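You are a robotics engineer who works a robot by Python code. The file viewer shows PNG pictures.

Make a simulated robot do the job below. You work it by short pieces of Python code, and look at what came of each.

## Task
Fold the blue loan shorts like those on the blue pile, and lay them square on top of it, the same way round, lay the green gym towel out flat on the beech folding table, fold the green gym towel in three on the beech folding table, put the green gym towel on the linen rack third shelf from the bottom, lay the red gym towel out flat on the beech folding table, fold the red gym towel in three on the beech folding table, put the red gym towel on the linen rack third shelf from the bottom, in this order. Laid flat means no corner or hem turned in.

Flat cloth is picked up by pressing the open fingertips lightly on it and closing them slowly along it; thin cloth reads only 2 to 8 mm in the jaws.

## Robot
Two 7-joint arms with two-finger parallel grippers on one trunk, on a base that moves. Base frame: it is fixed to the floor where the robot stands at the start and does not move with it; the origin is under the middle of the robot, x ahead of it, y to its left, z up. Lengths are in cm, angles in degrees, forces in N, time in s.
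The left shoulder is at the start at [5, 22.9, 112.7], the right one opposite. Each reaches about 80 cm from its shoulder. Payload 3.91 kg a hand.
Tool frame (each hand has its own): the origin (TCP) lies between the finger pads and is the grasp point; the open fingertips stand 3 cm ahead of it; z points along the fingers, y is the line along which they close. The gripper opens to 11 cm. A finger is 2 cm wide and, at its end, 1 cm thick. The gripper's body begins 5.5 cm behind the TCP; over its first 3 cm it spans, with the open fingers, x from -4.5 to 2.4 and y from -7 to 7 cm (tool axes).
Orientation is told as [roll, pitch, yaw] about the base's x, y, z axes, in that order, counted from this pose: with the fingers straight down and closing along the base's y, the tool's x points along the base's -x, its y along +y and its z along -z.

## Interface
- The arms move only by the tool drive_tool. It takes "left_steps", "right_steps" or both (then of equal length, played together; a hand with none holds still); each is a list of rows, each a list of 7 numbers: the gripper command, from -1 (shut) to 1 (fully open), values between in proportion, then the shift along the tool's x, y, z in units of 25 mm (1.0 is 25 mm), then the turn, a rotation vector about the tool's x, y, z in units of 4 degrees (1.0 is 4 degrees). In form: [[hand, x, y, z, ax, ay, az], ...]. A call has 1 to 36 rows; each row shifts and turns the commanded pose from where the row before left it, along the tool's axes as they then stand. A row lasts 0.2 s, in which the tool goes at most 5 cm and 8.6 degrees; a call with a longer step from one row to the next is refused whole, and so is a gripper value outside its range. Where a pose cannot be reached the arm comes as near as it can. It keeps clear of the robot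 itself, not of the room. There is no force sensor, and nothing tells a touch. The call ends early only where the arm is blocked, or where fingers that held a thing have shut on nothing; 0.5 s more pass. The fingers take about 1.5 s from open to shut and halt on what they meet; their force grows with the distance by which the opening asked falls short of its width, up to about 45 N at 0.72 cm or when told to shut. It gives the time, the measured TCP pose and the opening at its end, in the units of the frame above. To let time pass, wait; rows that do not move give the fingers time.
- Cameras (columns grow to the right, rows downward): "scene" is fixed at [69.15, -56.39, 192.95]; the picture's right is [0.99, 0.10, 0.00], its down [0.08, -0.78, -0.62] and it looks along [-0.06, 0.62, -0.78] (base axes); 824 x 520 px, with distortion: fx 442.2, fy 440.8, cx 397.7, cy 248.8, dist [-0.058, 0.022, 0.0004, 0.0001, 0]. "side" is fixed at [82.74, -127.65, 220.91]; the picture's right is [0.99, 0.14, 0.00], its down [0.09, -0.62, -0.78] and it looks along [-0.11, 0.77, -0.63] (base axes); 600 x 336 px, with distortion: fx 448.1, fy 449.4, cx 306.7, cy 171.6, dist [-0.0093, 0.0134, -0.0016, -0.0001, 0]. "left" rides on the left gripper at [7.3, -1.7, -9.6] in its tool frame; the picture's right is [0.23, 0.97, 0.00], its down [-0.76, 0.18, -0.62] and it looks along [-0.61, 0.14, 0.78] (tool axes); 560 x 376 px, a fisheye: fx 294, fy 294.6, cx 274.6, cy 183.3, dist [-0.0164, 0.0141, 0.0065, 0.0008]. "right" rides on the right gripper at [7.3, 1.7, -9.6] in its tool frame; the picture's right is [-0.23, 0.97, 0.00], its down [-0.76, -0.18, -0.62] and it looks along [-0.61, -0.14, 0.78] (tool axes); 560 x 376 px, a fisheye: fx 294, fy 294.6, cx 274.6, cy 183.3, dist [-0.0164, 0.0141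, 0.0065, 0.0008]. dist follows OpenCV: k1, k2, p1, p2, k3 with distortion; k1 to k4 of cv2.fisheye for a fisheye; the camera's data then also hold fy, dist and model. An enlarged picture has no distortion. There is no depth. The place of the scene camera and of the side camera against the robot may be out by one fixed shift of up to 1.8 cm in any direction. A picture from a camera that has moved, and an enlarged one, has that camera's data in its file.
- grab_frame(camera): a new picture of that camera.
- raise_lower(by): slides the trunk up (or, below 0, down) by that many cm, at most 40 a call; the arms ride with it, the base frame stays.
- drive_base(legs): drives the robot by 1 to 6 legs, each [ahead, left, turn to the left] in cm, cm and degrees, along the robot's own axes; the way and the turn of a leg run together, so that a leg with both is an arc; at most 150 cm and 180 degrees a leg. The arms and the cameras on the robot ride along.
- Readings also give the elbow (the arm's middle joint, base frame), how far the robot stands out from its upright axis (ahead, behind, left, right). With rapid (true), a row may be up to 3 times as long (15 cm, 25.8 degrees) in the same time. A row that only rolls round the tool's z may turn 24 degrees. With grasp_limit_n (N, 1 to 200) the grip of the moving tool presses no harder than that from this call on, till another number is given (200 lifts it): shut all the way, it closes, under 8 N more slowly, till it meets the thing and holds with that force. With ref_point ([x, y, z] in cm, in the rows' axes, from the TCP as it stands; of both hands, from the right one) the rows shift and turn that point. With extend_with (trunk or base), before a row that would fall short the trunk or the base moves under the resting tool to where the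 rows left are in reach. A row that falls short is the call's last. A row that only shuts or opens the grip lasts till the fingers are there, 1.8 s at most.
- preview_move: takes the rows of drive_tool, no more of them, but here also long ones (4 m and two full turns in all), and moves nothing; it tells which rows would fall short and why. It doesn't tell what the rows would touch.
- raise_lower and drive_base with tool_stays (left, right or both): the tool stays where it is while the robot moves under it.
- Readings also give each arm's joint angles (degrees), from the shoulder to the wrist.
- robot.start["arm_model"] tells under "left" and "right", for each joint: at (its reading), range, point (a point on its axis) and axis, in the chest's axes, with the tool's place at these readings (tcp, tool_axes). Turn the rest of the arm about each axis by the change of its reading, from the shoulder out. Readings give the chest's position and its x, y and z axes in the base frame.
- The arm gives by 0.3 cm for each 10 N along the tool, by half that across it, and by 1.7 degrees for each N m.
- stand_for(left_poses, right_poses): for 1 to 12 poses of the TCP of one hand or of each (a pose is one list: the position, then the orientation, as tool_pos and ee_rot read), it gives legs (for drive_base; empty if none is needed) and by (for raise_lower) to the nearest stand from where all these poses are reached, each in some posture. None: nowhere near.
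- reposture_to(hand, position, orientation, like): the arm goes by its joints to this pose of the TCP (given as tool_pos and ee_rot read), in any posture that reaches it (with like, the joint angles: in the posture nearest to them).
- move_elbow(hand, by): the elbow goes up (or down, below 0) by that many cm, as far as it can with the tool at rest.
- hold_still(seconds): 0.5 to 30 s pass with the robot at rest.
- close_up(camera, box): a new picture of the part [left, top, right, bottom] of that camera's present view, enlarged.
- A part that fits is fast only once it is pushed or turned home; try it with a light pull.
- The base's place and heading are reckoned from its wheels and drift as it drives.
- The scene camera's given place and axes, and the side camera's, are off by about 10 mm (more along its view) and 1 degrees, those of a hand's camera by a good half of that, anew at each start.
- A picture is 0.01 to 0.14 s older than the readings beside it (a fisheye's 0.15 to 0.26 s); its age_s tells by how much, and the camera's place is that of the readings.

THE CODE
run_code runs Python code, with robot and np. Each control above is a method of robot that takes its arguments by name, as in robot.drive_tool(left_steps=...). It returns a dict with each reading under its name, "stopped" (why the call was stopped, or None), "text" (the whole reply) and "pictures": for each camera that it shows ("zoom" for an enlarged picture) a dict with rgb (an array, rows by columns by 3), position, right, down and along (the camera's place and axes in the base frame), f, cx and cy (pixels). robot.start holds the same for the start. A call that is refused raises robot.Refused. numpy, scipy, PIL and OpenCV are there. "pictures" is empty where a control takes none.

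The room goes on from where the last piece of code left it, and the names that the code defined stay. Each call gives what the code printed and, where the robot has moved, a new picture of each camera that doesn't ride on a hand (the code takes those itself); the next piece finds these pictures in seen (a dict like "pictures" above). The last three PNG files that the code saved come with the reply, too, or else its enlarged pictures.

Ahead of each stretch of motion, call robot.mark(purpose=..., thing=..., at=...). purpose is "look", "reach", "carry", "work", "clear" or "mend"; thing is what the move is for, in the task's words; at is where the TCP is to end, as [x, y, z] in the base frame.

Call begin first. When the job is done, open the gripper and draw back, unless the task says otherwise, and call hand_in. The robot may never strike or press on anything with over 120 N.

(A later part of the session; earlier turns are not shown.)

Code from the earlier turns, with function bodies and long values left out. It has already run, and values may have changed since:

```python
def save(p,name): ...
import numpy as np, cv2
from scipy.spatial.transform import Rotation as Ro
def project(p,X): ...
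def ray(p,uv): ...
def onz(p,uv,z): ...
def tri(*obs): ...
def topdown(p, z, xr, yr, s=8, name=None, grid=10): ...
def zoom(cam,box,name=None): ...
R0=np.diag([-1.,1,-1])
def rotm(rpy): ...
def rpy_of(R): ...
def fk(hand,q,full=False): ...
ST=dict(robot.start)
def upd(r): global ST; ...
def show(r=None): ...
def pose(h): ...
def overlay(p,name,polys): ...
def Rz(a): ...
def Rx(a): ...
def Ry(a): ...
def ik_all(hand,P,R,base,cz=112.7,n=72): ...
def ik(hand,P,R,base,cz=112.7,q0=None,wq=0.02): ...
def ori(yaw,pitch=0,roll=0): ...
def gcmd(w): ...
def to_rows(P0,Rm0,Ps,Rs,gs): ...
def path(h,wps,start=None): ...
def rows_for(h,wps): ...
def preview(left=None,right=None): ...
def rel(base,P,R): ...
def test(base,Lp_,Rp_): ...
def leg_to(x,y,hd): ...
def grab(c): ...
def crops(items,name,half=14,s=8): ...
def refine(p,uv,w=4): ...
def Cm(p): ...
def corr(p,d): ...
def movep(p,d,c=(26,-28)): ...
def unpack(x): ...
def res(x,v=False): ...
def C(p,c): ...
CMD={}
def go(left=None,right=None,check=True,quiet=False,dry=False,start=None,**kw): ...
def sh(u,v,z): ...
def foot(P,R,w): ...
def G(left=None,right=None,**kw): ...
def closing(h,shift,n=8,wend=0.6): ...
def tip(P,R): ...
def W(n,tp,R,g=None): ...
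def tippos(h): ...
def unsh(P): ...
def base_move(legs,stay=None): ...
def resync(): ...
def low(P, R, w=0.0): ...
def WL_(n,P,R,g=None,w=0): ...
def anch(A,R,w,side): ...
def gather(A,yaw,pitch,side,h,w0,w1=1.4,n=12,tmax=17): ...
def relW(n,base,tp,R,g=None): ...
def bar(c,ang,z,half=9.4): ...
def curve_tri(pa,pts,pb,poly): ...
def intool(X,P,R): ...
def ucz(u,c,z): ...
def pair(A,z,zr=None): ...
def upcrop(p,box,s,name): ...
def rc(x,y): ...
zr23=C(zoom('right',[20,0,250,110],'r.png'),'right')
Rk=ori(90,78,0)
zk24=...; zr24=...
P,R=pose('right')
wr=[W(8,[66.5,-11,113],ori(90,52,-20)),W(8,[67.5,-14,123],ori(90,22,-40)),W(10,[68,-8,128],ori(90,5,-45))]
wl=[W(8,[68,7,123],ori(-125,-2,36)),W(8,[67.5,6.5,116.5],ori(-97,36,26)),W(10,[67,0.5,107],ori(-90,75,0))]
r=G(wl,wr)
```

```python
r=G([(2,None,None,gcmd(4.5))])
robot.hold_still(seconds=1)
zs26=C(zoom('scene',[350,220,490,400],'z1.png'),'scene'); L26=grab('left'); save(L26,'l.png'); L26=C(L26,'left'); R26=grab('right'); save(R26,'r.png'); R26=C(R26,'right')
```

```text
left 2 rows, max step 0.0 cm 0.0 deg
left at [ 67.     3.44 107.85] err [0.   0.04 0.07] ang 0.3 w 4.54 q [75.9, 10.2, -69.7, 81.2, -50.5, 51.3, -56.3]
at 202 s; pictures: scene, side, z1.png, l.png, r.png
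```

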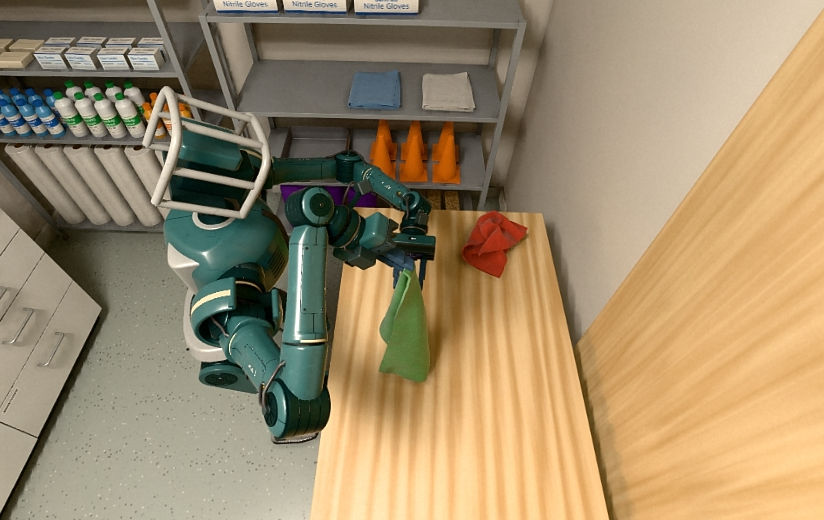

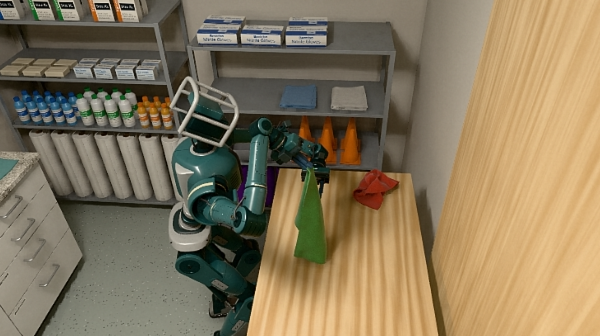

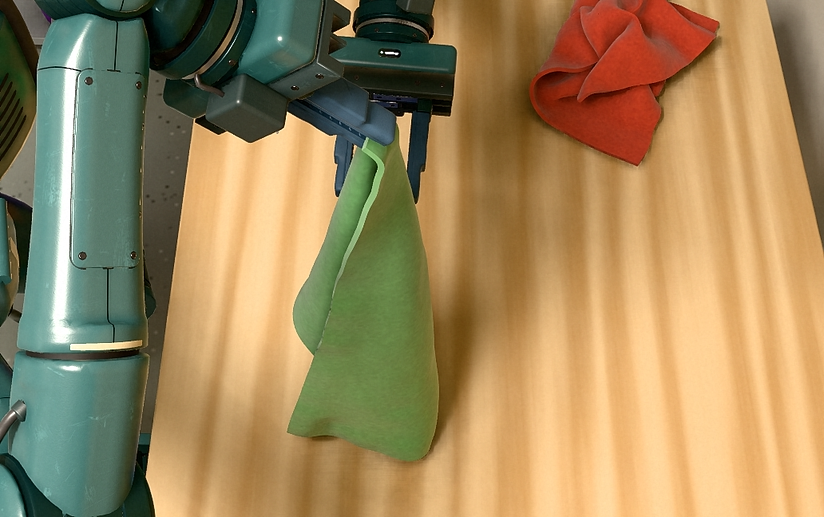

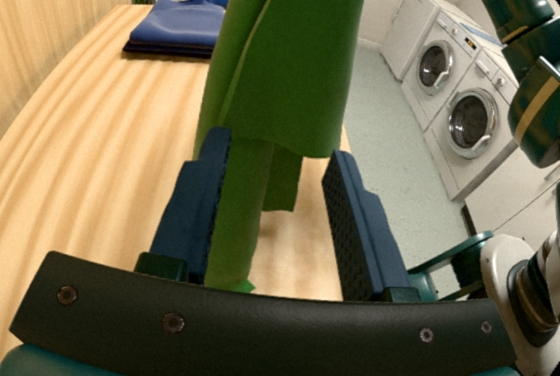

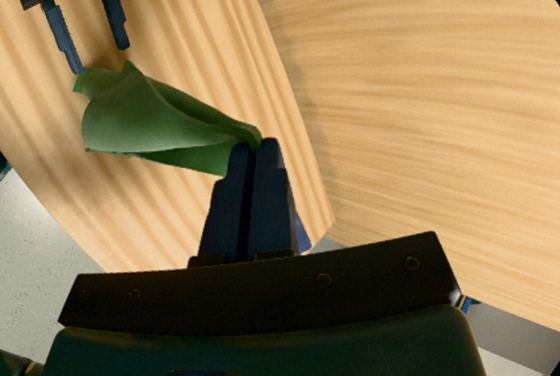

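```python
zl26=C(zoom('left',[170,0,370,220],'l.png'),'left'); zr26=C(zoom('right',[40,10,200,170],'r.png'),'right')
```

```text
at 204 s; pictures: l.png, r.png
```

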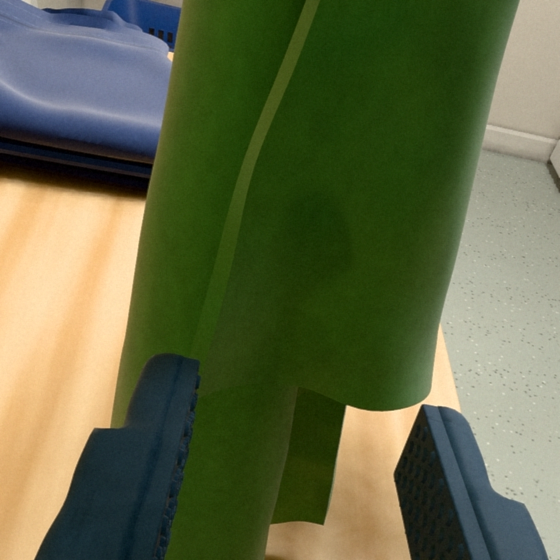

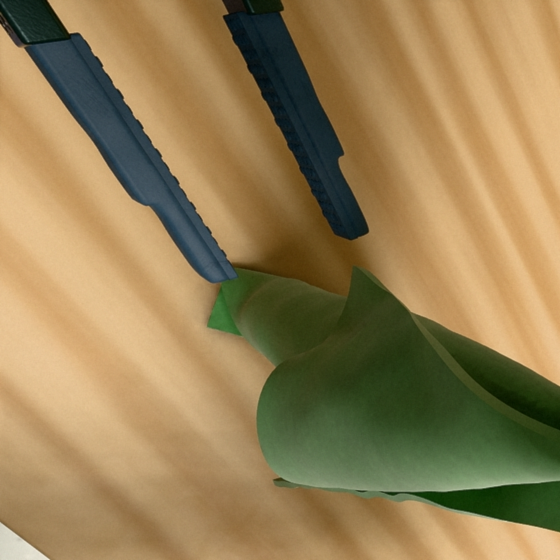

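```python
print(tri((zl26,(201,366)),(zr26,(353,266))),tippos('left'))
curve_tri(zl26,[(212,300),(232,220),(255,140),(290,60)],zr26,[(353,266),(385,285),(412,312),(440,345),(470,385),(510,408),(558,432)])
curve_tri(zl26,[(240,375),(295,387),(345,405),(420,403)],zr26,[(353,266),(349,295),(338,325),(315,348),(280,365),(262,390),(258,430),(270,465)])
P,R=pose('left'); print(project(zr26,[P+R@[0,-2.6,3],P+R@[0,2.6,3]]).round(0),'seen (352,238),(222,280)')
```

```text
(array([ 69.31,  -0.47, 106.76]), [0.05, 0.05]) [ 67.    0.5 107. ]
(212, 300) [370. 276.] (array([ 69.35,  -1.05, 108.12]), [0.0, 0.0])
(232, 220) [382. 283.] (array([ 69.19,  -1.42, 109.76]), [0.0, 0.0])
(255, 140) [393. 293.] (array([ 69.02,  -1.86, 111.13]), [0.0, 0.0])
(290, 60) [396. 296.] (array([ 68.68,  -1.95, 112.47]), [0.0, 0.0])
(240, 375) [346. 302.] (array([ 68.43,  -1.69, 105.57]), [0.01, 0.01])
(295, 387) [323. 340.] (array([ 66.82,  -2.84, 104.43]), [0.01, 0.01])
(345, 405) [292. 359.] (array([ 65.21,  -3.14, 103.82]), [0.0, 0.0])
(420, 403) [258. 431.] (array([ 62.14,  -5.54, 102.26]), [0.04, 0.04])
[[348. 239.]
 [224. 280.]] seen (352,238),(222,280)
at 204 s; pictures: none, as the robot has not moved
```

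```python
Rk=ori(-105,80,0)
robot.mark(purpose='mend',thing='green gym towel',at=[68.8,.4,108])
r=G([W(3,[69.1,1.2,107.6],Rk,gcmd(4)),W(3,[68.0,-2.5,107.5],Rk,gcmd(3.8)),(3,None,None,-1)])
zoom('left',[170,0,370,220],'l.png'); zoom('right',[40,10,200,170],'r.png')
```

```text
left 9 rows, max step 1.9 cm 5.3 deg
left at [ 68.72   0.33 108.15] err [-0.04 -0.02  0.13] ang 0.1 w 0.25 q [75.9, -5.6, -64.5, 54.7, -42.2, 72.8, -73.4]
at 207 s; pictures: scene, side, l.png, r.png
```

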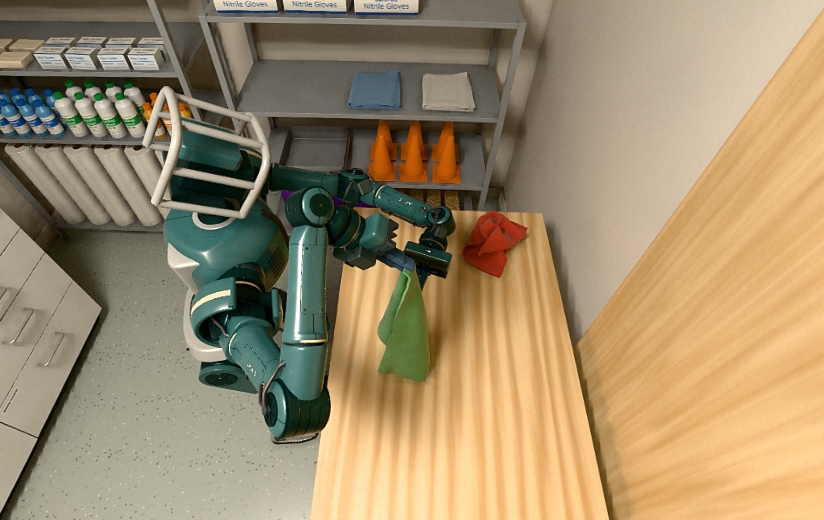

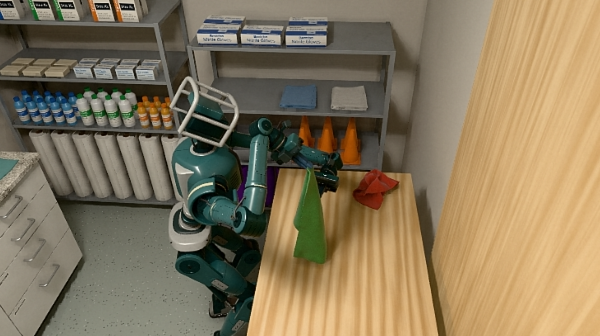

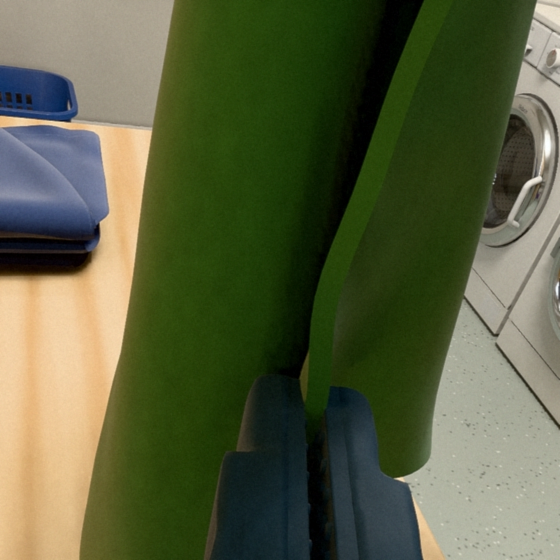

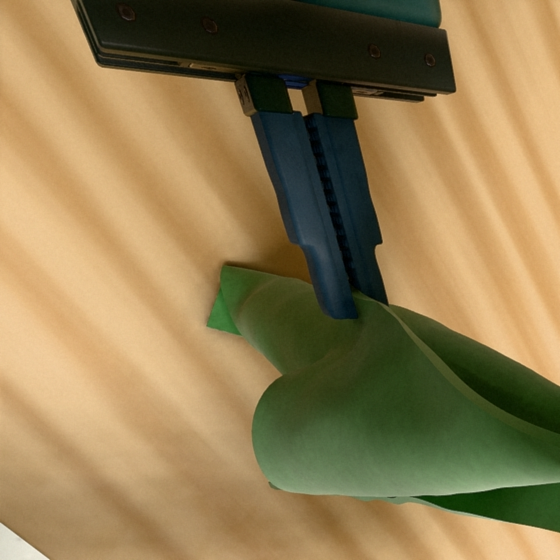

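```python
def ori2(yaw,inpl,tilt): return Rz(yaw)@Rx(tilt)@Ry(-inpl)@Rz(180)@R0
TA=3.5
def tb(u,v,z,c=np.array([75.,-6.])): return np.r_[c+Rz(TA)[:2,:2]@[u-75,v],z]
def RL(inpl,tilt): return ori2(TA-90,inpl,tilt)
def RR(inpl,tilt): return ori2(TA+90,inpl,-tilt)
robot.mark(purpose='work',thing='green gym towel',at=list(CMD['right'][0]))
r=base_move([leg_to(23.3,-9.2,TA)],'both')
hs=10.6
wl=[W(8,tb(72,8.5,119),RL(50,28)),W(6,tb(80,hs,129.5),RL(25,52)),W(7,tb(94,hs,130),RL(20,64))]
wr=[W(8,tb(72,-8.5,130),RR(12,48)),W(6,tb(80,-hs,130.5),RR(20,55)),W(7,tb(94,-hs,130),RR(20,64))]
robot.mark(purpose='work',thing='green gym towel',at=list(wr[-1][1]))
r=G(wl,wr)
if r:
    robot.hold_still(seconds=1)
    zs27=C(zoom('scene',[420,220,600,420],'z1.png'),'scene'); L27=grab('left'); save(L27,'l.png'); L27=C(L27,'left'); R27=grab('right'); save(R27,'r.png'); R27=C(R27,'right')
```

```text
base [22.72, -8.58, 3.6] stopped None t 210.7 L [68.77, 0.58, 108.12] R [65.89, -7.97, 130.19] 0.25 0.25
left 21 rows, max step 2.6 cm 5.9 deg
right 21 rows, max step 2.3 cm 1.8 deg
left at [ 90.73   6.68 131.18] err [ 0.    0.07 -0.06] ang 0.2 w 0.25 q [110.2, 23.1, -71.7, 60.7, -106.8, 59.2, -60.4]
right at [ 92.2  -16.66 131.13] err [ 0.05 -0.06 -0.11] ang 0.1 w 0.25 q [111.2, 24.3, -73.9, 60.8, -104.2, 58.0, -61.3]
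at 218 s; pictures: scene, side, z1.png, l.png, r.png
```

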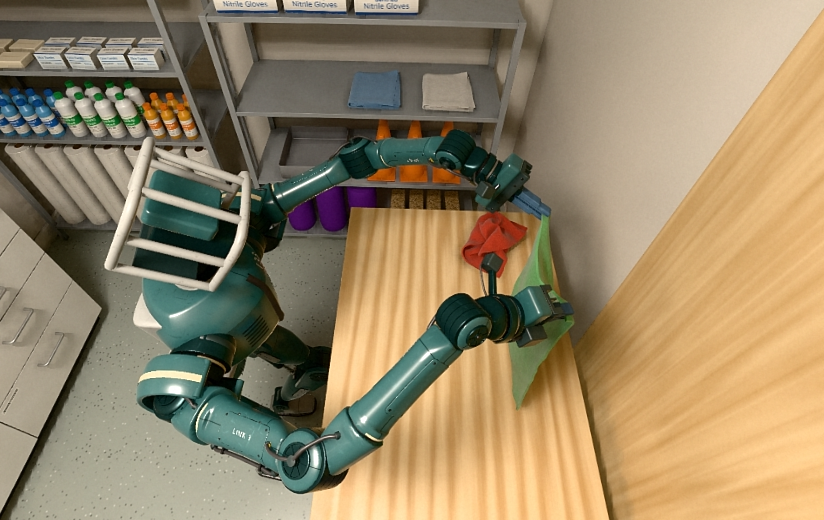

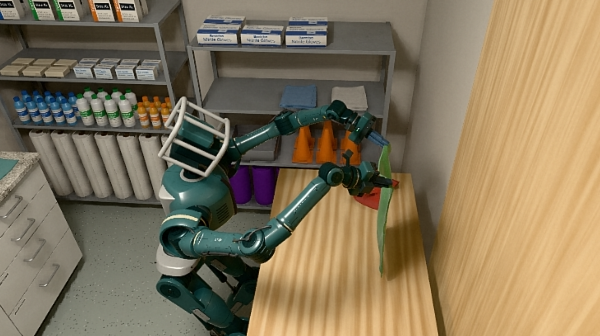

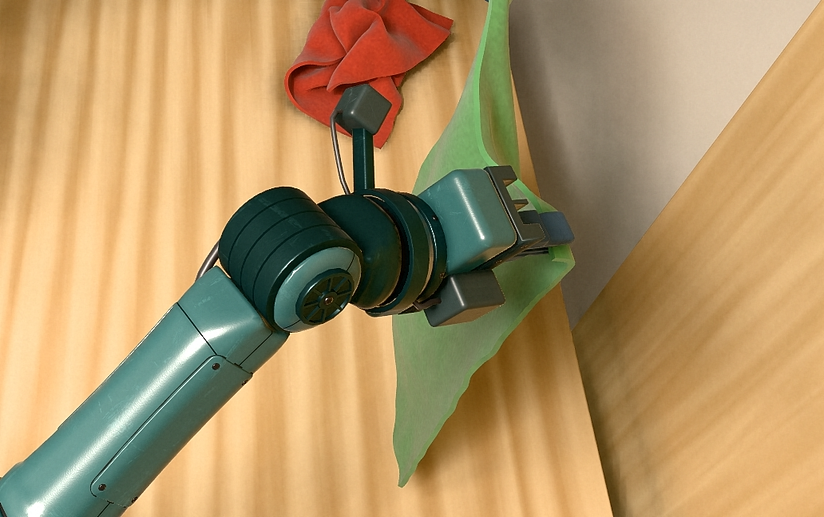

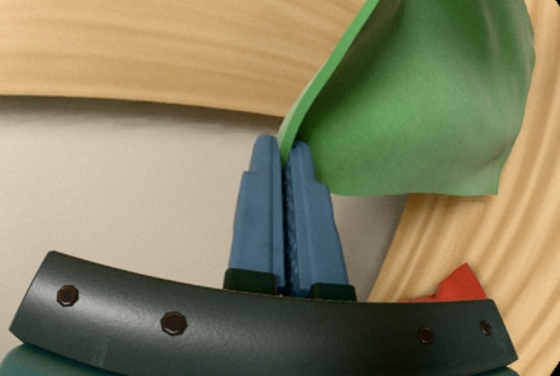

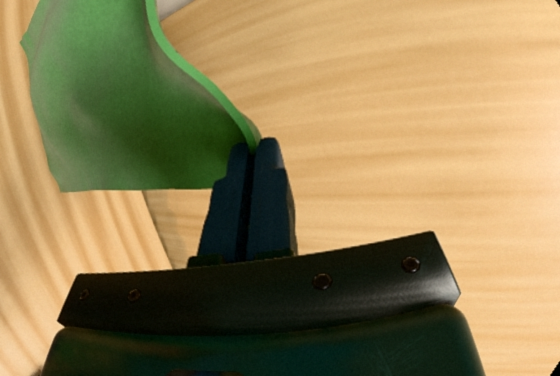

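```python
print('BR',tri((zs27,(401,487)),(R27,(60,191))),'BL',tri((L27,(497,193)),(R27,(20,42))))
print(tippos('left'),tippos('right'))
curve_tri(R27,[(235,110),(205,82),(170,55),(153,25)],zs27,[(560,235),(535,205),(497,165),(485,135),(480,95),(484,50),(492,0)])
```

```text
BR (array([ 94.33, -18.15,  86.34]), [1.61, 1.61]) BL (array([93.73,  8.54, 86.35]), [0.18, 0.18])
[ 93.31744665   5.74015111 130.        ] [ 94.61167569 -15.42030661 130.        ]
(235, 110) [491. 151.] (array([ 89.01, -12.91, 133.59]), [0.0, 0.0])
(205, 82) [491. 149.] (array([ 89.43, -11.81, 132.26]), [0.0, 0.0])
(170, 55) [491. 150.] (array([ 90.29, -10.12, 129.81]), [0.01, 0.01])
(153, 25) [486. 136.] (array([ 90.3 ,  -8.45, 129.01]), [0.0, 0.0])
at 218 s; pictures: none, as the robot has not moved
```

```python
def both(lst):
    return [W(n,tb(u,h,z),RL(ip,t),*g) for n,u,h,z,ip,t,*g in lst],[W(n,tb(u,-h,z),RR(ip,t),*g) for n,u,h,z,ip,t,*g in lst]
wl,wr=both([(6,101,11.3,127,20,78),(3,99,11.5,123.5,20,76),(5,87.5,11.6,113.3,20,66),(6,72.5,11.7,99.5,22,54),(5,61.5,11.7,89.5,26,46),(4,56,11.7,84,28,42)])
robot.mark(purpose='work',thing='green gym towel',at=list(wr[-1][1]))
r=G(wl,wr)
if r:
    zs28=C(zoom('scene',[340,290,570,450],'z1.png'),'scene'); L28=grab('left'); save(L28,'l.png'); L28=C(L28,'left'); R28=grab('right'); save(R28,'r.png'); R28=C(R28,'right')
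```

```text
left 29 rows, max step 3.4 cm 2.3 deg
right 29 rows, max step 3.4 cm 2.3 deg
NOT RUN: left hand would fall short: row 24, 25, 26, 27, 28 (row 24: joint 4 at its end (1 is at the shoulder); short by 1.0 cm and 1.0 degrees; the last pose is in reach with the trunk moved by 5.0 cm; with extend_with the robot looks for a place from which the rows are in reach)
right hand would fall short: row 24, 25, 26, 27, 28 (row 24: joint 4 at its end (1 is at the shoulder); short by 1.0 cm and 0.0 degrees; the last pose is in reach with the trunk moved by 5.0 cm; with extend_with the robot looks for a place from which the rows are in reach)
at 218 s; pictures: scene, side
```

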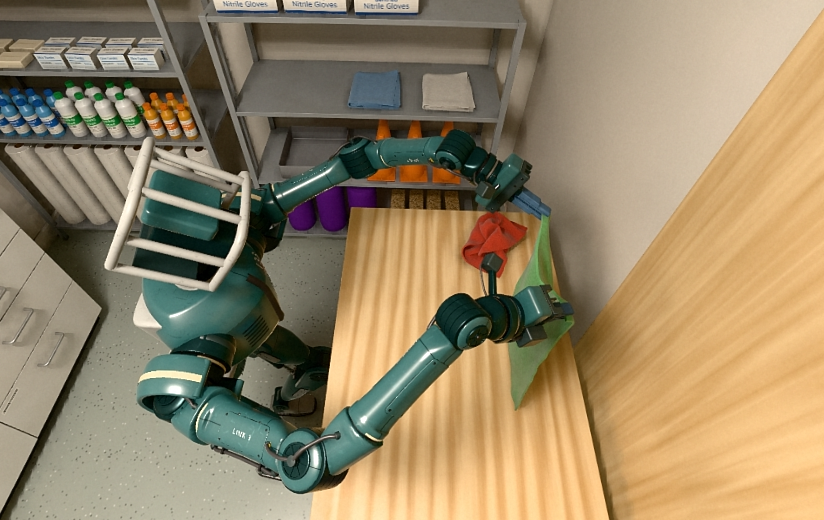

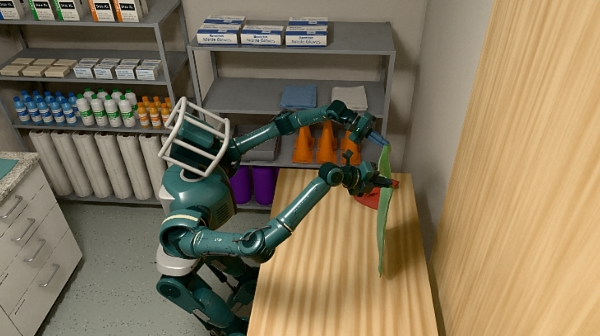

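```python
def trunk(by,stay=None):
    r=robot.raise_lower(by=by,**({'tool_stays':stay} if stay else {})); upd(r); resync(); print('trunk',ST['chest position'],r['stopped'],ST['left_tool_pos'],ST['right_tool_pos']); return r
trunk(11,'both')
wl,wr=both([(5,99,11.3,127,20,70),(3,97,11.5,123.5,20,68),(5,85.5,11.6,113.3,20,62),(6,70.5,11.7,99.5,22,52),(5,59.5,11.7,89.5,24,46),(4,54,11.7,84,25,42)])
r=G(wl,wr)
if r:
    zs28=C(zoom('scene',[340,290,570,450],'z1.png'),'scene'); L28=grab('left'); save(L28,'l.png'); L28=C(L28,'left'); R28=grab('right'); save(R28,'r.png'); R28=C(R28,'right')
```

```text
trunk [22.97, -8.78, 123.25] None [90.76, 6.73, 131.16] [92.16, -16.63, 131.12]
left 28 rows, max step 3.5 cm 1.7 deg
right 28 rows, max step 3.5 cm 1.7 deg
left at [51.41  5.57 85.98] err [-0.02  0.02 -0.04] ang 0.4 w 0.25 q [-33.4, 21.7, -16.6, 133.3, -163.9, 47.3, -76.0]
right at [ 53.03 -20.23  85.97] err [ 0.02  0.11 -0.05] ang 0.1 w 0.25 q [-32.6, 25.9, -17.5, 133.3, -164.1, 46.3, -71.8]
at 229 s; pictures: scene, side, z1.png, l.png, r.png
```

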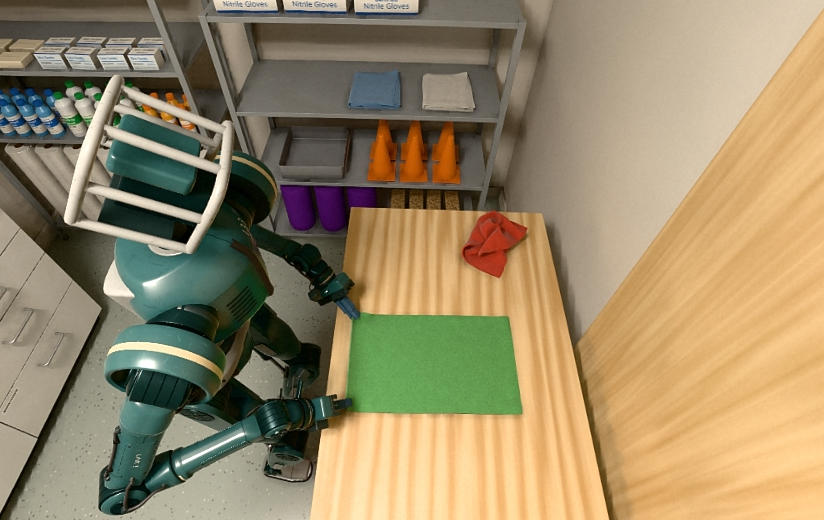

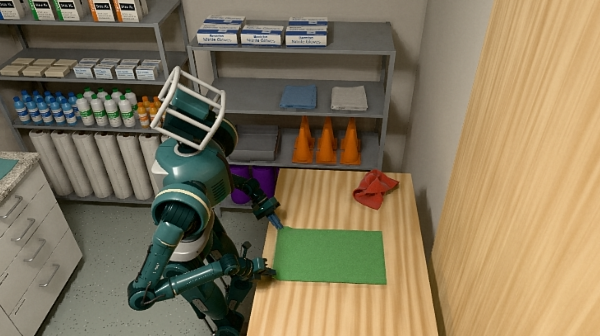

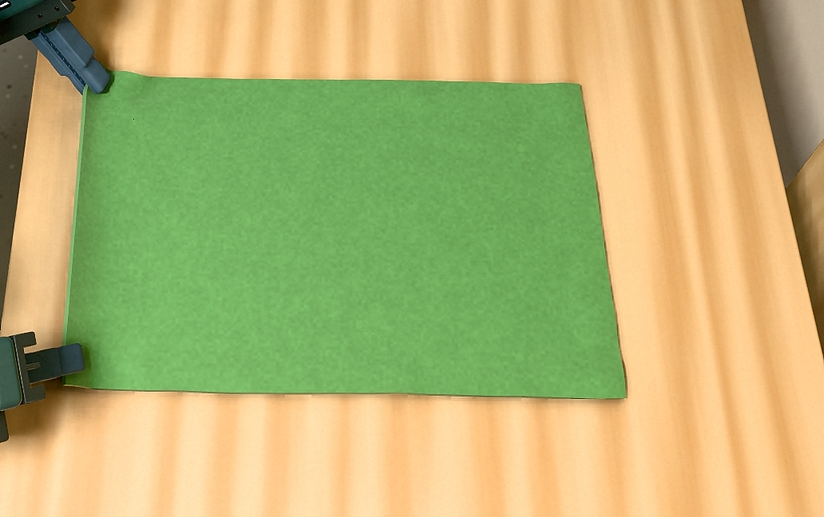

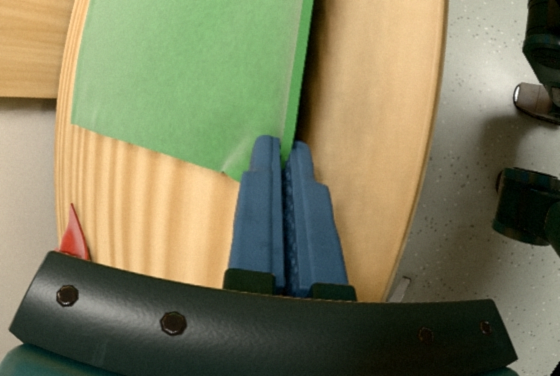

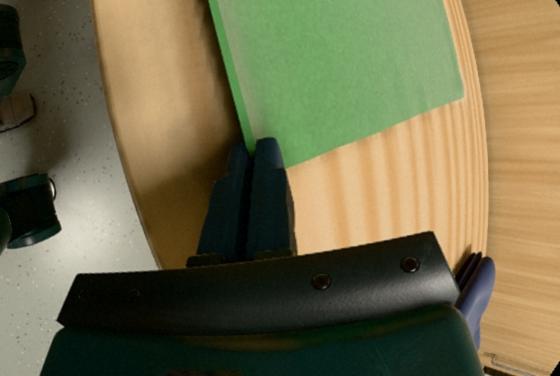

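```python
g2=gcmd(2)
wl,wr=both([(2,53.6,11.8,84.5,25,42,g2),(3,50,13.2,85.2,24,36,g2),(6,51.5,12.2,90,14,6,gcmd(4))])
robot.mark(purpose='clear',thing='green gym towel',at=list(wr[-1][1]))
r=G(wl,wr)
if r:
    upd(robot.hold_still(seconds=1.5))
    zs28=C(zoom('scene',[335,295,545,435],'z1.png'),'scene'); L28=grab('left'); save(L28,'l.png'); L28=C(L28,'left'); R28=grab('right'); save(R28,'r.png'); R28=C(R28,'right'); print(ST['left_elbow'],ST['right_elbow'])
```

```text
left 11 rows, max step 1.8 cm 5.3 deg
right 11 rows, max step 1.8 cm 5.3 deg
left at [50.42  5.56 92.9 ] err [-0.03  0.11  0.01] ang 0.5 w 4.03 q [0.4, 19.2, -24.1, 138.7, -149.9, 115.1, -47.1]
right at [ 52.03 -20.32  92.9 ] err [0.   0.03 0.01] ang 0.3 w 4.05 q [1.8, 24.0, -25.2, 138.9, -145.6, 112.4, -43.4]
[27.99, 23.99, 93.89] [32.7, -43.01, 94.9]
at 233 s; pictures: scene, side, z1.png, l.png, r.png
```

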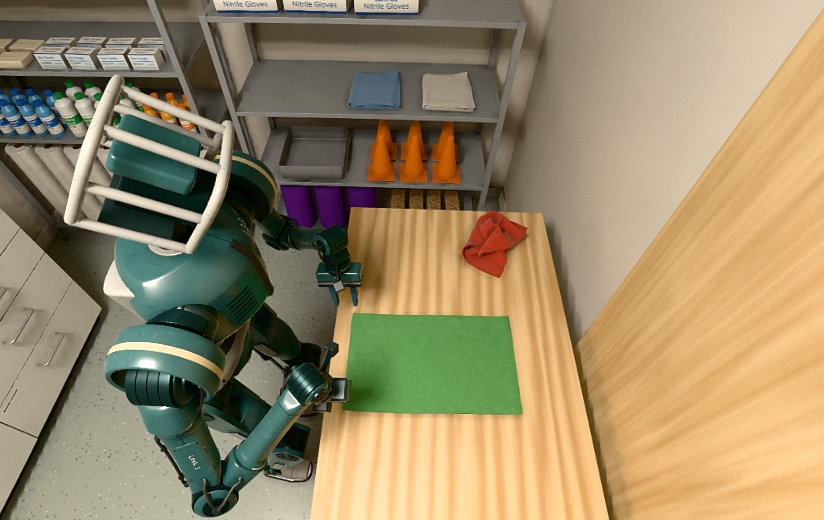

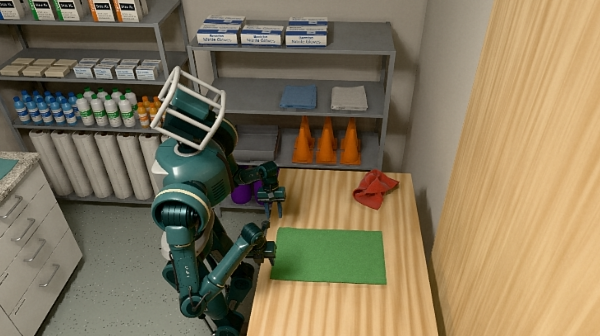

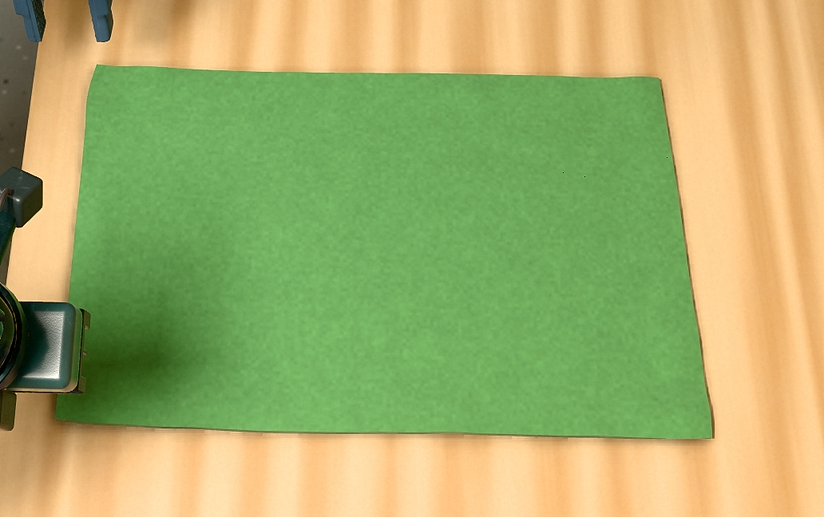

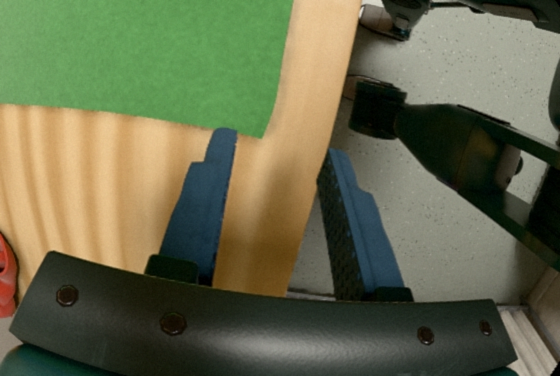

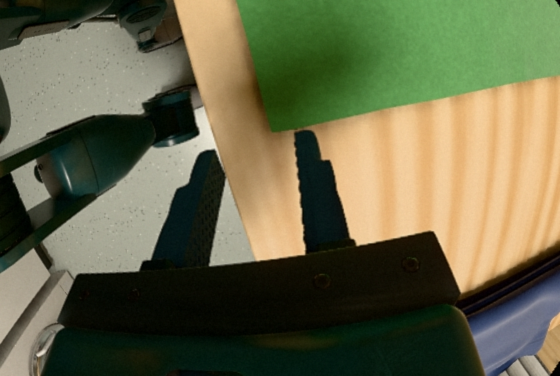

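```python
def untb(P,c=np.array([75.,-6.])):
    P=np.atleast_2d(P); d=(P[:,:2]-c)@Rz(TA)[:2,:2]; return np.c_[d[:,0]+75,d[:,1],P[:,2]].round(2)
cs=onz(zs28,[(97,64),(661,78),(714,438),(57,421)],82.0); print(untb(cs))
print(untb(onz(L28,refine(L28,(263,137)),82.2)),untb(onz(R28,refine(R28,(273,131)),82.0)))
print(untb(tri((zs28,(97,64)),(L28,refine(L28,(263,137))))[0]),untb(tri((zs28,(57,421)),(R28,refine(R28,(273,131))))[0]))
print('edges L',untb(onz(L28,[(293,2),(283,70),(278,100),(150,118),(3,104)],82.2)),'table edge',untb(onz(L28,[(361,10),(345,90)],81.9)))
print('edges R',untb(onz(R28,[(237,3),(255,70),(400,108),(556,76)],82.0)))
```

```text
[[ 52.4   14.1   82.  ]
 [ 96.69  14.67  82.  ]
 [ 96.94 -13.    82.  ]
 [ 52.36 -13.59  82.  ]]
[[52.75 13.89 82.2 ]] [[ 52.47 -12.98  82.  ]]
[[52.62 13.64 82.92]] [[ 52.35 -13.25  81.01]]
edges L [[52.58  3.98 82.2 ]
 [52.24  8.82 82.2 ]
 [52.14 10.94 82.2 ]
 [61.41 13.93 82.2 ]
 [79.61 14.65 82.2 ]] table edge [[47.92  3.24 81.9 ]
 [47.71  9.18 81.9 ]]
edges R [[ 52.1   -2.58  82.  ]
 [ 52.25  -7.96  82.  ]
 [ 63.3  -13.08  82.  ]
 [ 85.28 -11.9   82.  ]]
at 233 s; pictures: none, as the robot has not moved
```

```python
ANL=tb(55.8,11.8,82.3); ANR=tb(55.8,-11.0,82.0); ipn=14
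def near_pose(h,A,w,dz=0,hh=.17):
    t=min(np.degrees(np.arcsin(hh/(w+.4))),7); R=(RL if h=='left' else RR)(ipn,t)
    return anch(A+[0,0,dz],R,w,-1 if h=='left' else 1),R
robot.mark(purpose='reach',thing='green gym towel',at=list(near_pose('right',ANR,4)[0]))
r=G([(3,*near_pose('left',ANL,4,1.5)),(3,*near_pose('left',ANL,4))],[(3,*near_pose('right',ANR,4,1.5)),(3,*near_pose('right',ANR,4))])
if r:
    for h in('left','right'): print(h,np.degrees(Ro.from_matrix(CMD[h][1].T@pose(h)[1]).as_rotvec()).round(2))
    zoom('left',[170,70,390,230],'l.png'); zoom('right',[160,70,380,230],'r.png')
```

```text
left 6 rows, max step 3.0 cm 1.3 deg
right 6 rows, max step 3.2 cm 1.3 deg
left at [52.99  5.34 85.37] err [0.03 0.14 0.24] ang 0.3 w 4.01 q [5.6, 29.9, -35.2, 123.4, -143.0, 95.7, -42.0]
right at [ 54.5  -18.97  84.99] err [0.06 0.03 0.16] ang 0.5 w 4.05 q [8.3, 32.7, -39.4, 122.9, -141.7, 92.8, -39.1]
left [ 0.25  0.1  -0.15]
right [-0.48 -0.18 -0.15]
at 234 s; pictures: scene, side, l.png, r.png
```

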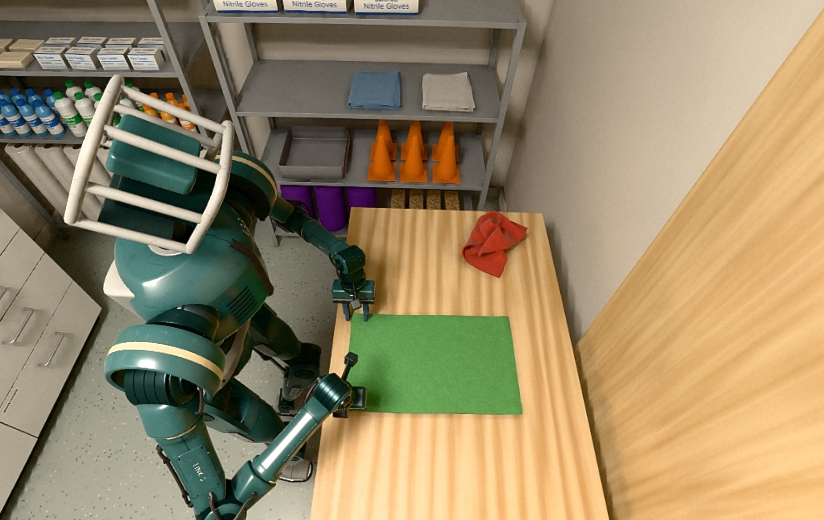

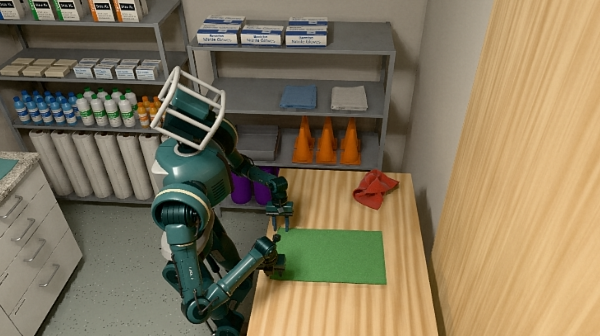

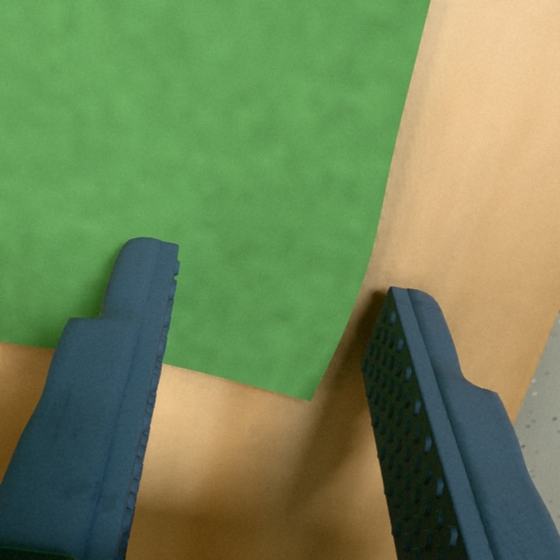

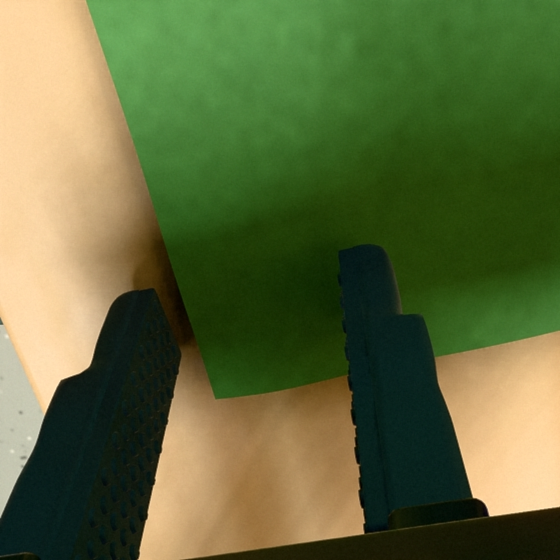

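```python
def gat(h,A,w0,n=7,w1=.8):
    return [(1,*near_pose(h,A,w),gcmd(w)) for w in np.linspace(w0,w1,n+1)[1:]]+[(1,None,None,-1)]
r=G(gat('left',ANL,4),gat('right',ANR,4))
zoom('left',[170,70,390,230],'l.png'); zoom('right',[160,70,380,230],'r.png')
```

```text
left 8 rows, max step 0.2 cm 1.3 deg
right 8 rows, max step 0.2 cm 1.3 deg
left at [54.3   5.38 85.38] err [-0.02  0.1   0.24] ang 0.3 w 0.4 q [5.9, 30.5, -36.0, 123.6, -146.4, 92.1, -42.9]
right at [ 55.85 -18.86  84.98] err [0.05 0.06 0.14] ang 0.2 w 0.42 q [8.4, 33.2, -39.9, 122.9, -144.8, 89.3, -39.8]
at 236 s; pictures: scene, side, l.png, r.png
```

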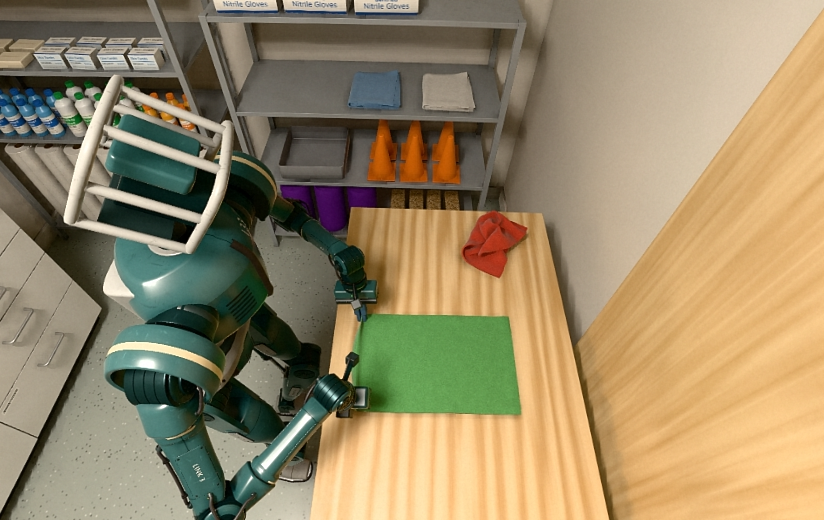

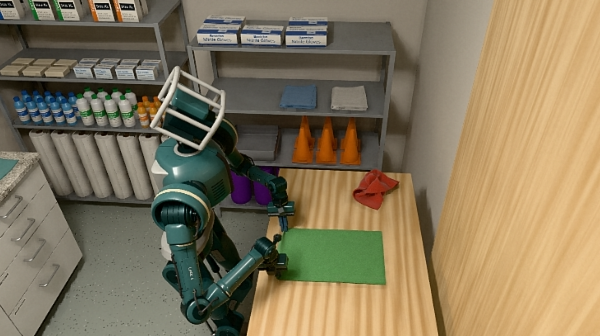

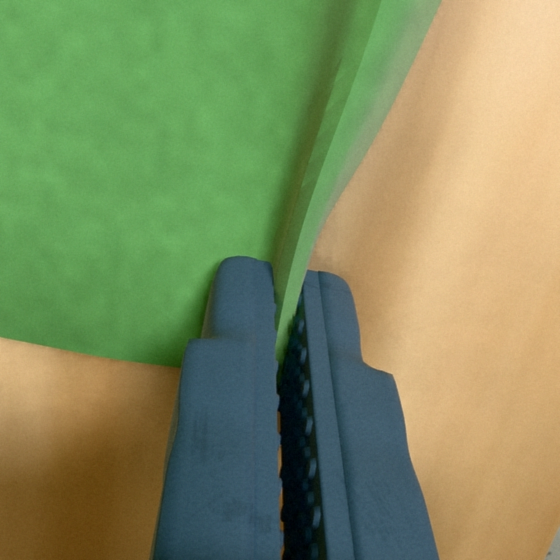

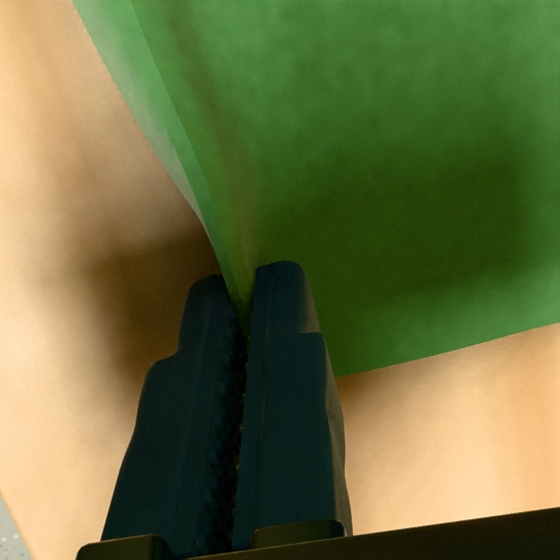

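```python
def both2(lst,vl,vr,dzl=.25):
    return [W(n,tb(u,vl,z+dzl),RL(ip,t),*g) for n,u,z,ip,t,*g in lst],[W(n,tb(u,vr,z),RR(ip,t),*g) for n,u,z,ip,t,*g in lst]
wl,wr=both2([(3,56.7,86.3,14,14),(3,61,90.3,14,14),(3,66.5,91.7,14,6),(3,72,90.2,14,-3),(3,75.9,86.6,14,-9),(3,77.0,83.7,14,-12)],11.8,-10.9)
robot.mark(purpose='work',thing='green gym towel',at=list(wr[-1][1]))
r=G(wl,wr)
if r: zs29=C(zoom('scene',[375,295,545,435],'z1.png'),'scene'); zoom('left',[120,0,440,240],'l.png'); zoom('right',[110,0,430,240],'r.png')
```

```text
left 18 rows, max step 2.2 cm 3.0 deg
right 18 rows, max step 2.2 cm 3.0 deg
left at [76.83  6.73 86.87] err [-0.01  0.07  0.07] ang 0.5 w 0.4 q [54.4, 12.2, -47.5, 50.3, -119.6, 93.9, -63.4]
right at [ 78.33 -17.49  86.64] err [ 0.02 -0.04  0.09] ang 0.2 w 0.4 q [53.6, 11.3, -45.1, 49.7, -121.8, 94.4, -64.1]
at 241 s; pictures: scene, side, z1.png, l.png, r.png
```

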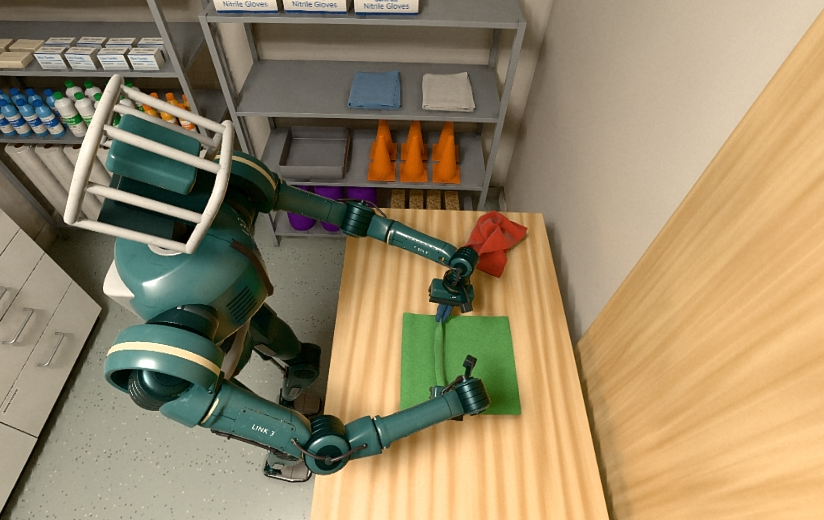

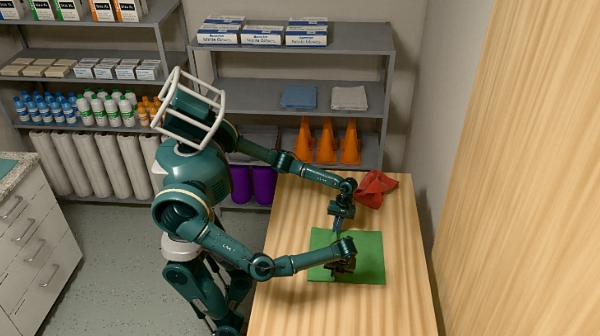

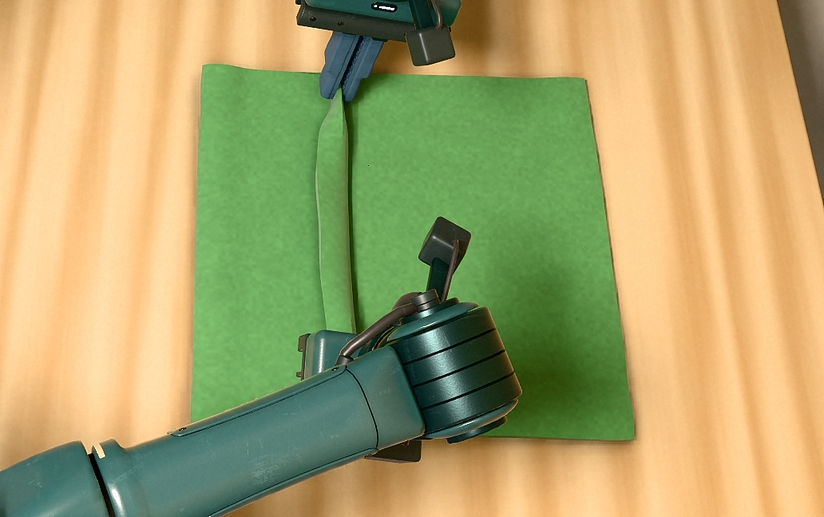

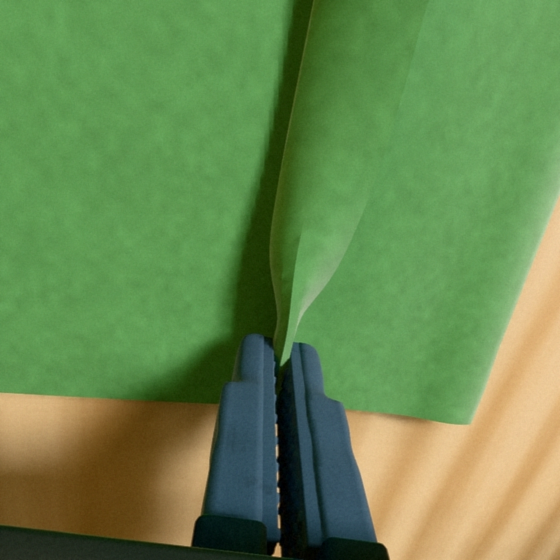

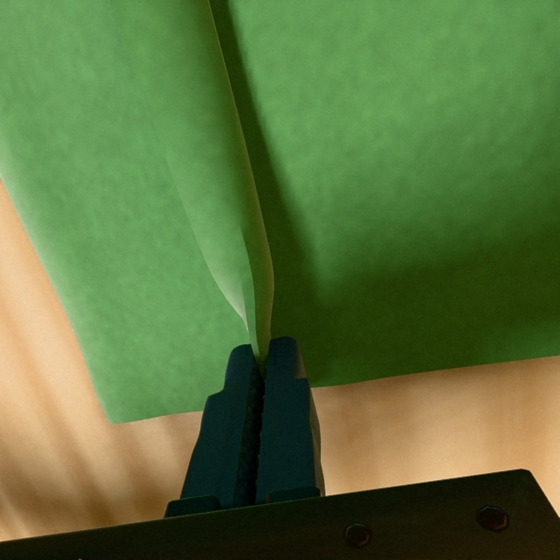

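```python
def both3(lst,vl,vr,dzl=.28):
    return [WL_(n,tb(u,vl,z+dzl),RL(ip,t),gcmd(w),w=w) for n,u,z,ip,t,w in lst],[WL_(n,tb(u,vr,z),RR(ip,t),gcmd(w),w=w) for n,u,z,ip,t,w in lst]
wl,wr=both3([(3,76.6,82.9,14,-2,4),(7,84.8,82.7,14,12,4),(4,86.5,90,18,30,4)],11.6,-10.7)
robot.mark(purpose='clear',thing='green gym towel',at=list(wr[-1][1]))
r=G(wl,wr)
if r:
    zs30=C(zoom('scene',[375,295,545,435],'z1.png'),'scene'); L30=grab('left'); save(L30,'l.png'); L30=C(L30,'left'); R30=grab('right'); save(R30,'r.png'); R30=C(R30,'right')
```

```text
left 14 rows, max step 2.7 cm 4.6 deg
right 14 rows, max step 2.7 cm 4.6 deg
left at [84.24  7.14 94.4 ] err [-0.05  0.02  0.03] ang 0.3 w 3.95 q [48.2, 22.5, -44.6, 77.4, -134.7, 67.4, -60.9]
right at [ 85.77 -16.98  94.2 ] err [0.01 0.01 0.11] ang 0.2 w 3.95 q [46.9, 20.9, -41.9, 76.8, -136.4, 68.4, -61.9]
at 244 s; pictures: scene, side, z1.png, l.png, r.png
```

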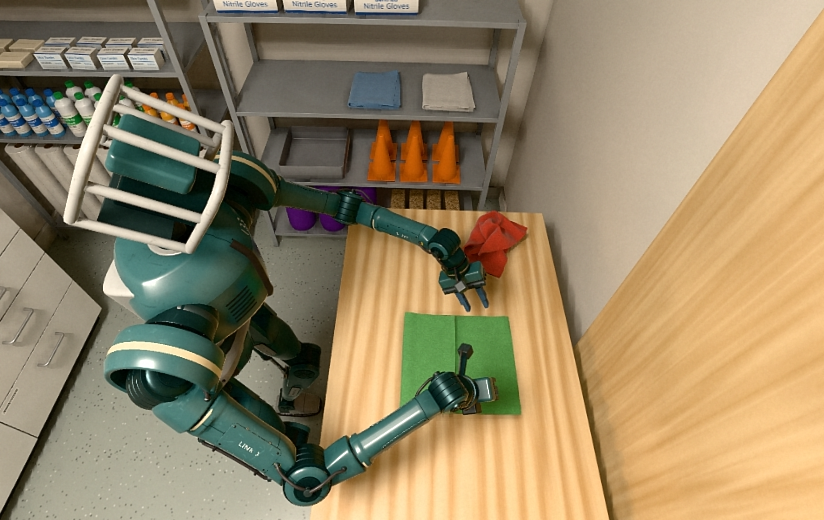

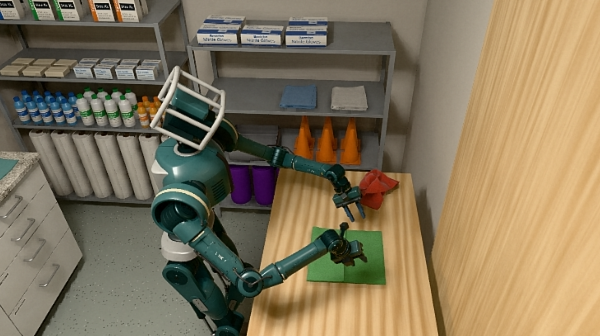

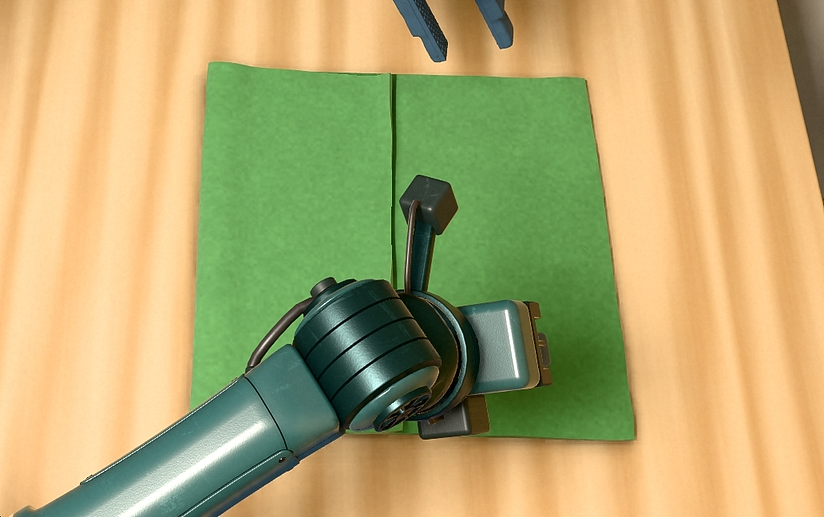

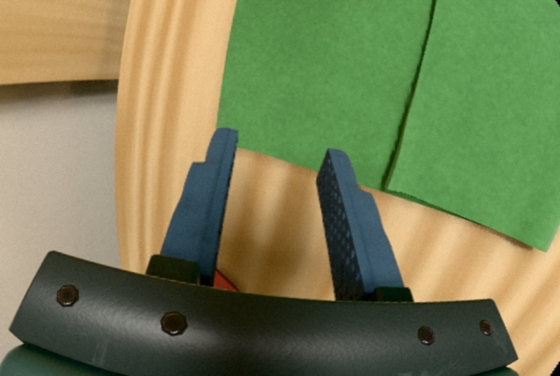

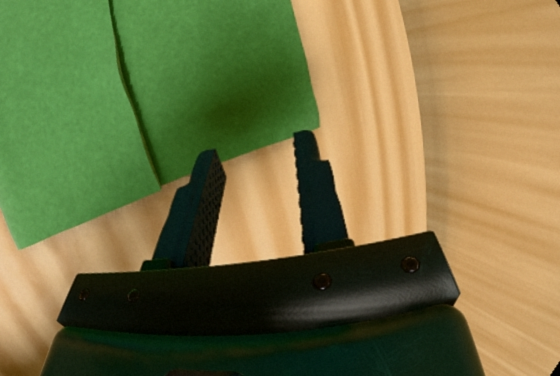

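```python
print('scene',untb(onz(zs30,[(208,62)],82.8)),untb(onz(zs30,[(390,73),(392,250)],82.5)),untb(onz(zs30,[(585,78),(636,439)],82.0)))
print('L',untb(onz(L30,[(545,251),(387,188),(238,2)],82.6)),'R',untb(onz(R30,[(22,248),(159,189)],82.5)),untb(onz(R30,[(319,127),(292,2)],82.0)))
b=ST['robot x, y, heading']; t=np.array(b[:2])+Rz(TA)[:2,0]*10.5
robot.mark(purpose='reach',thing='green gym towel',at=list(tb(95,-11,85)))
r=base_move([leg_to(t[0],t[1],b[2])])
L31=grab('left'); save(L31,'l.png'); L31=C(L31,'left'); R31=grab('right'); save(R31,'r.png'); R31=C(R31,'right')
```

```text
scene [[66.86 14.41 82.8 ]] [[81.1  14.19 82.5 ]
 [80.6  -0.42 82.5 ]] [[ 96.46  14.66  82.  ]
 [ 96.6  -13.08  82.  ]]
L [[67.08 14.32 82.6 ]
 [81.42 13.93 82.6 ]
 [97.    1.91 82.6 ]] R [[ 67.55 -13.3   82.5 ]
 [ 81.04 -12.83  82.5 ]] [[ 96.72 -12.24  82.  ]
 [ 96.71   0.12  82.  ]]
base [33.69, -8.36, 3.1] stopped None t 245.3 L [94.93, 7.73, 94.39] R [96.41, -16.41, 94.15] 3.95 3.95
at 245 s; pictures: scene, side, l.png, r.png
```

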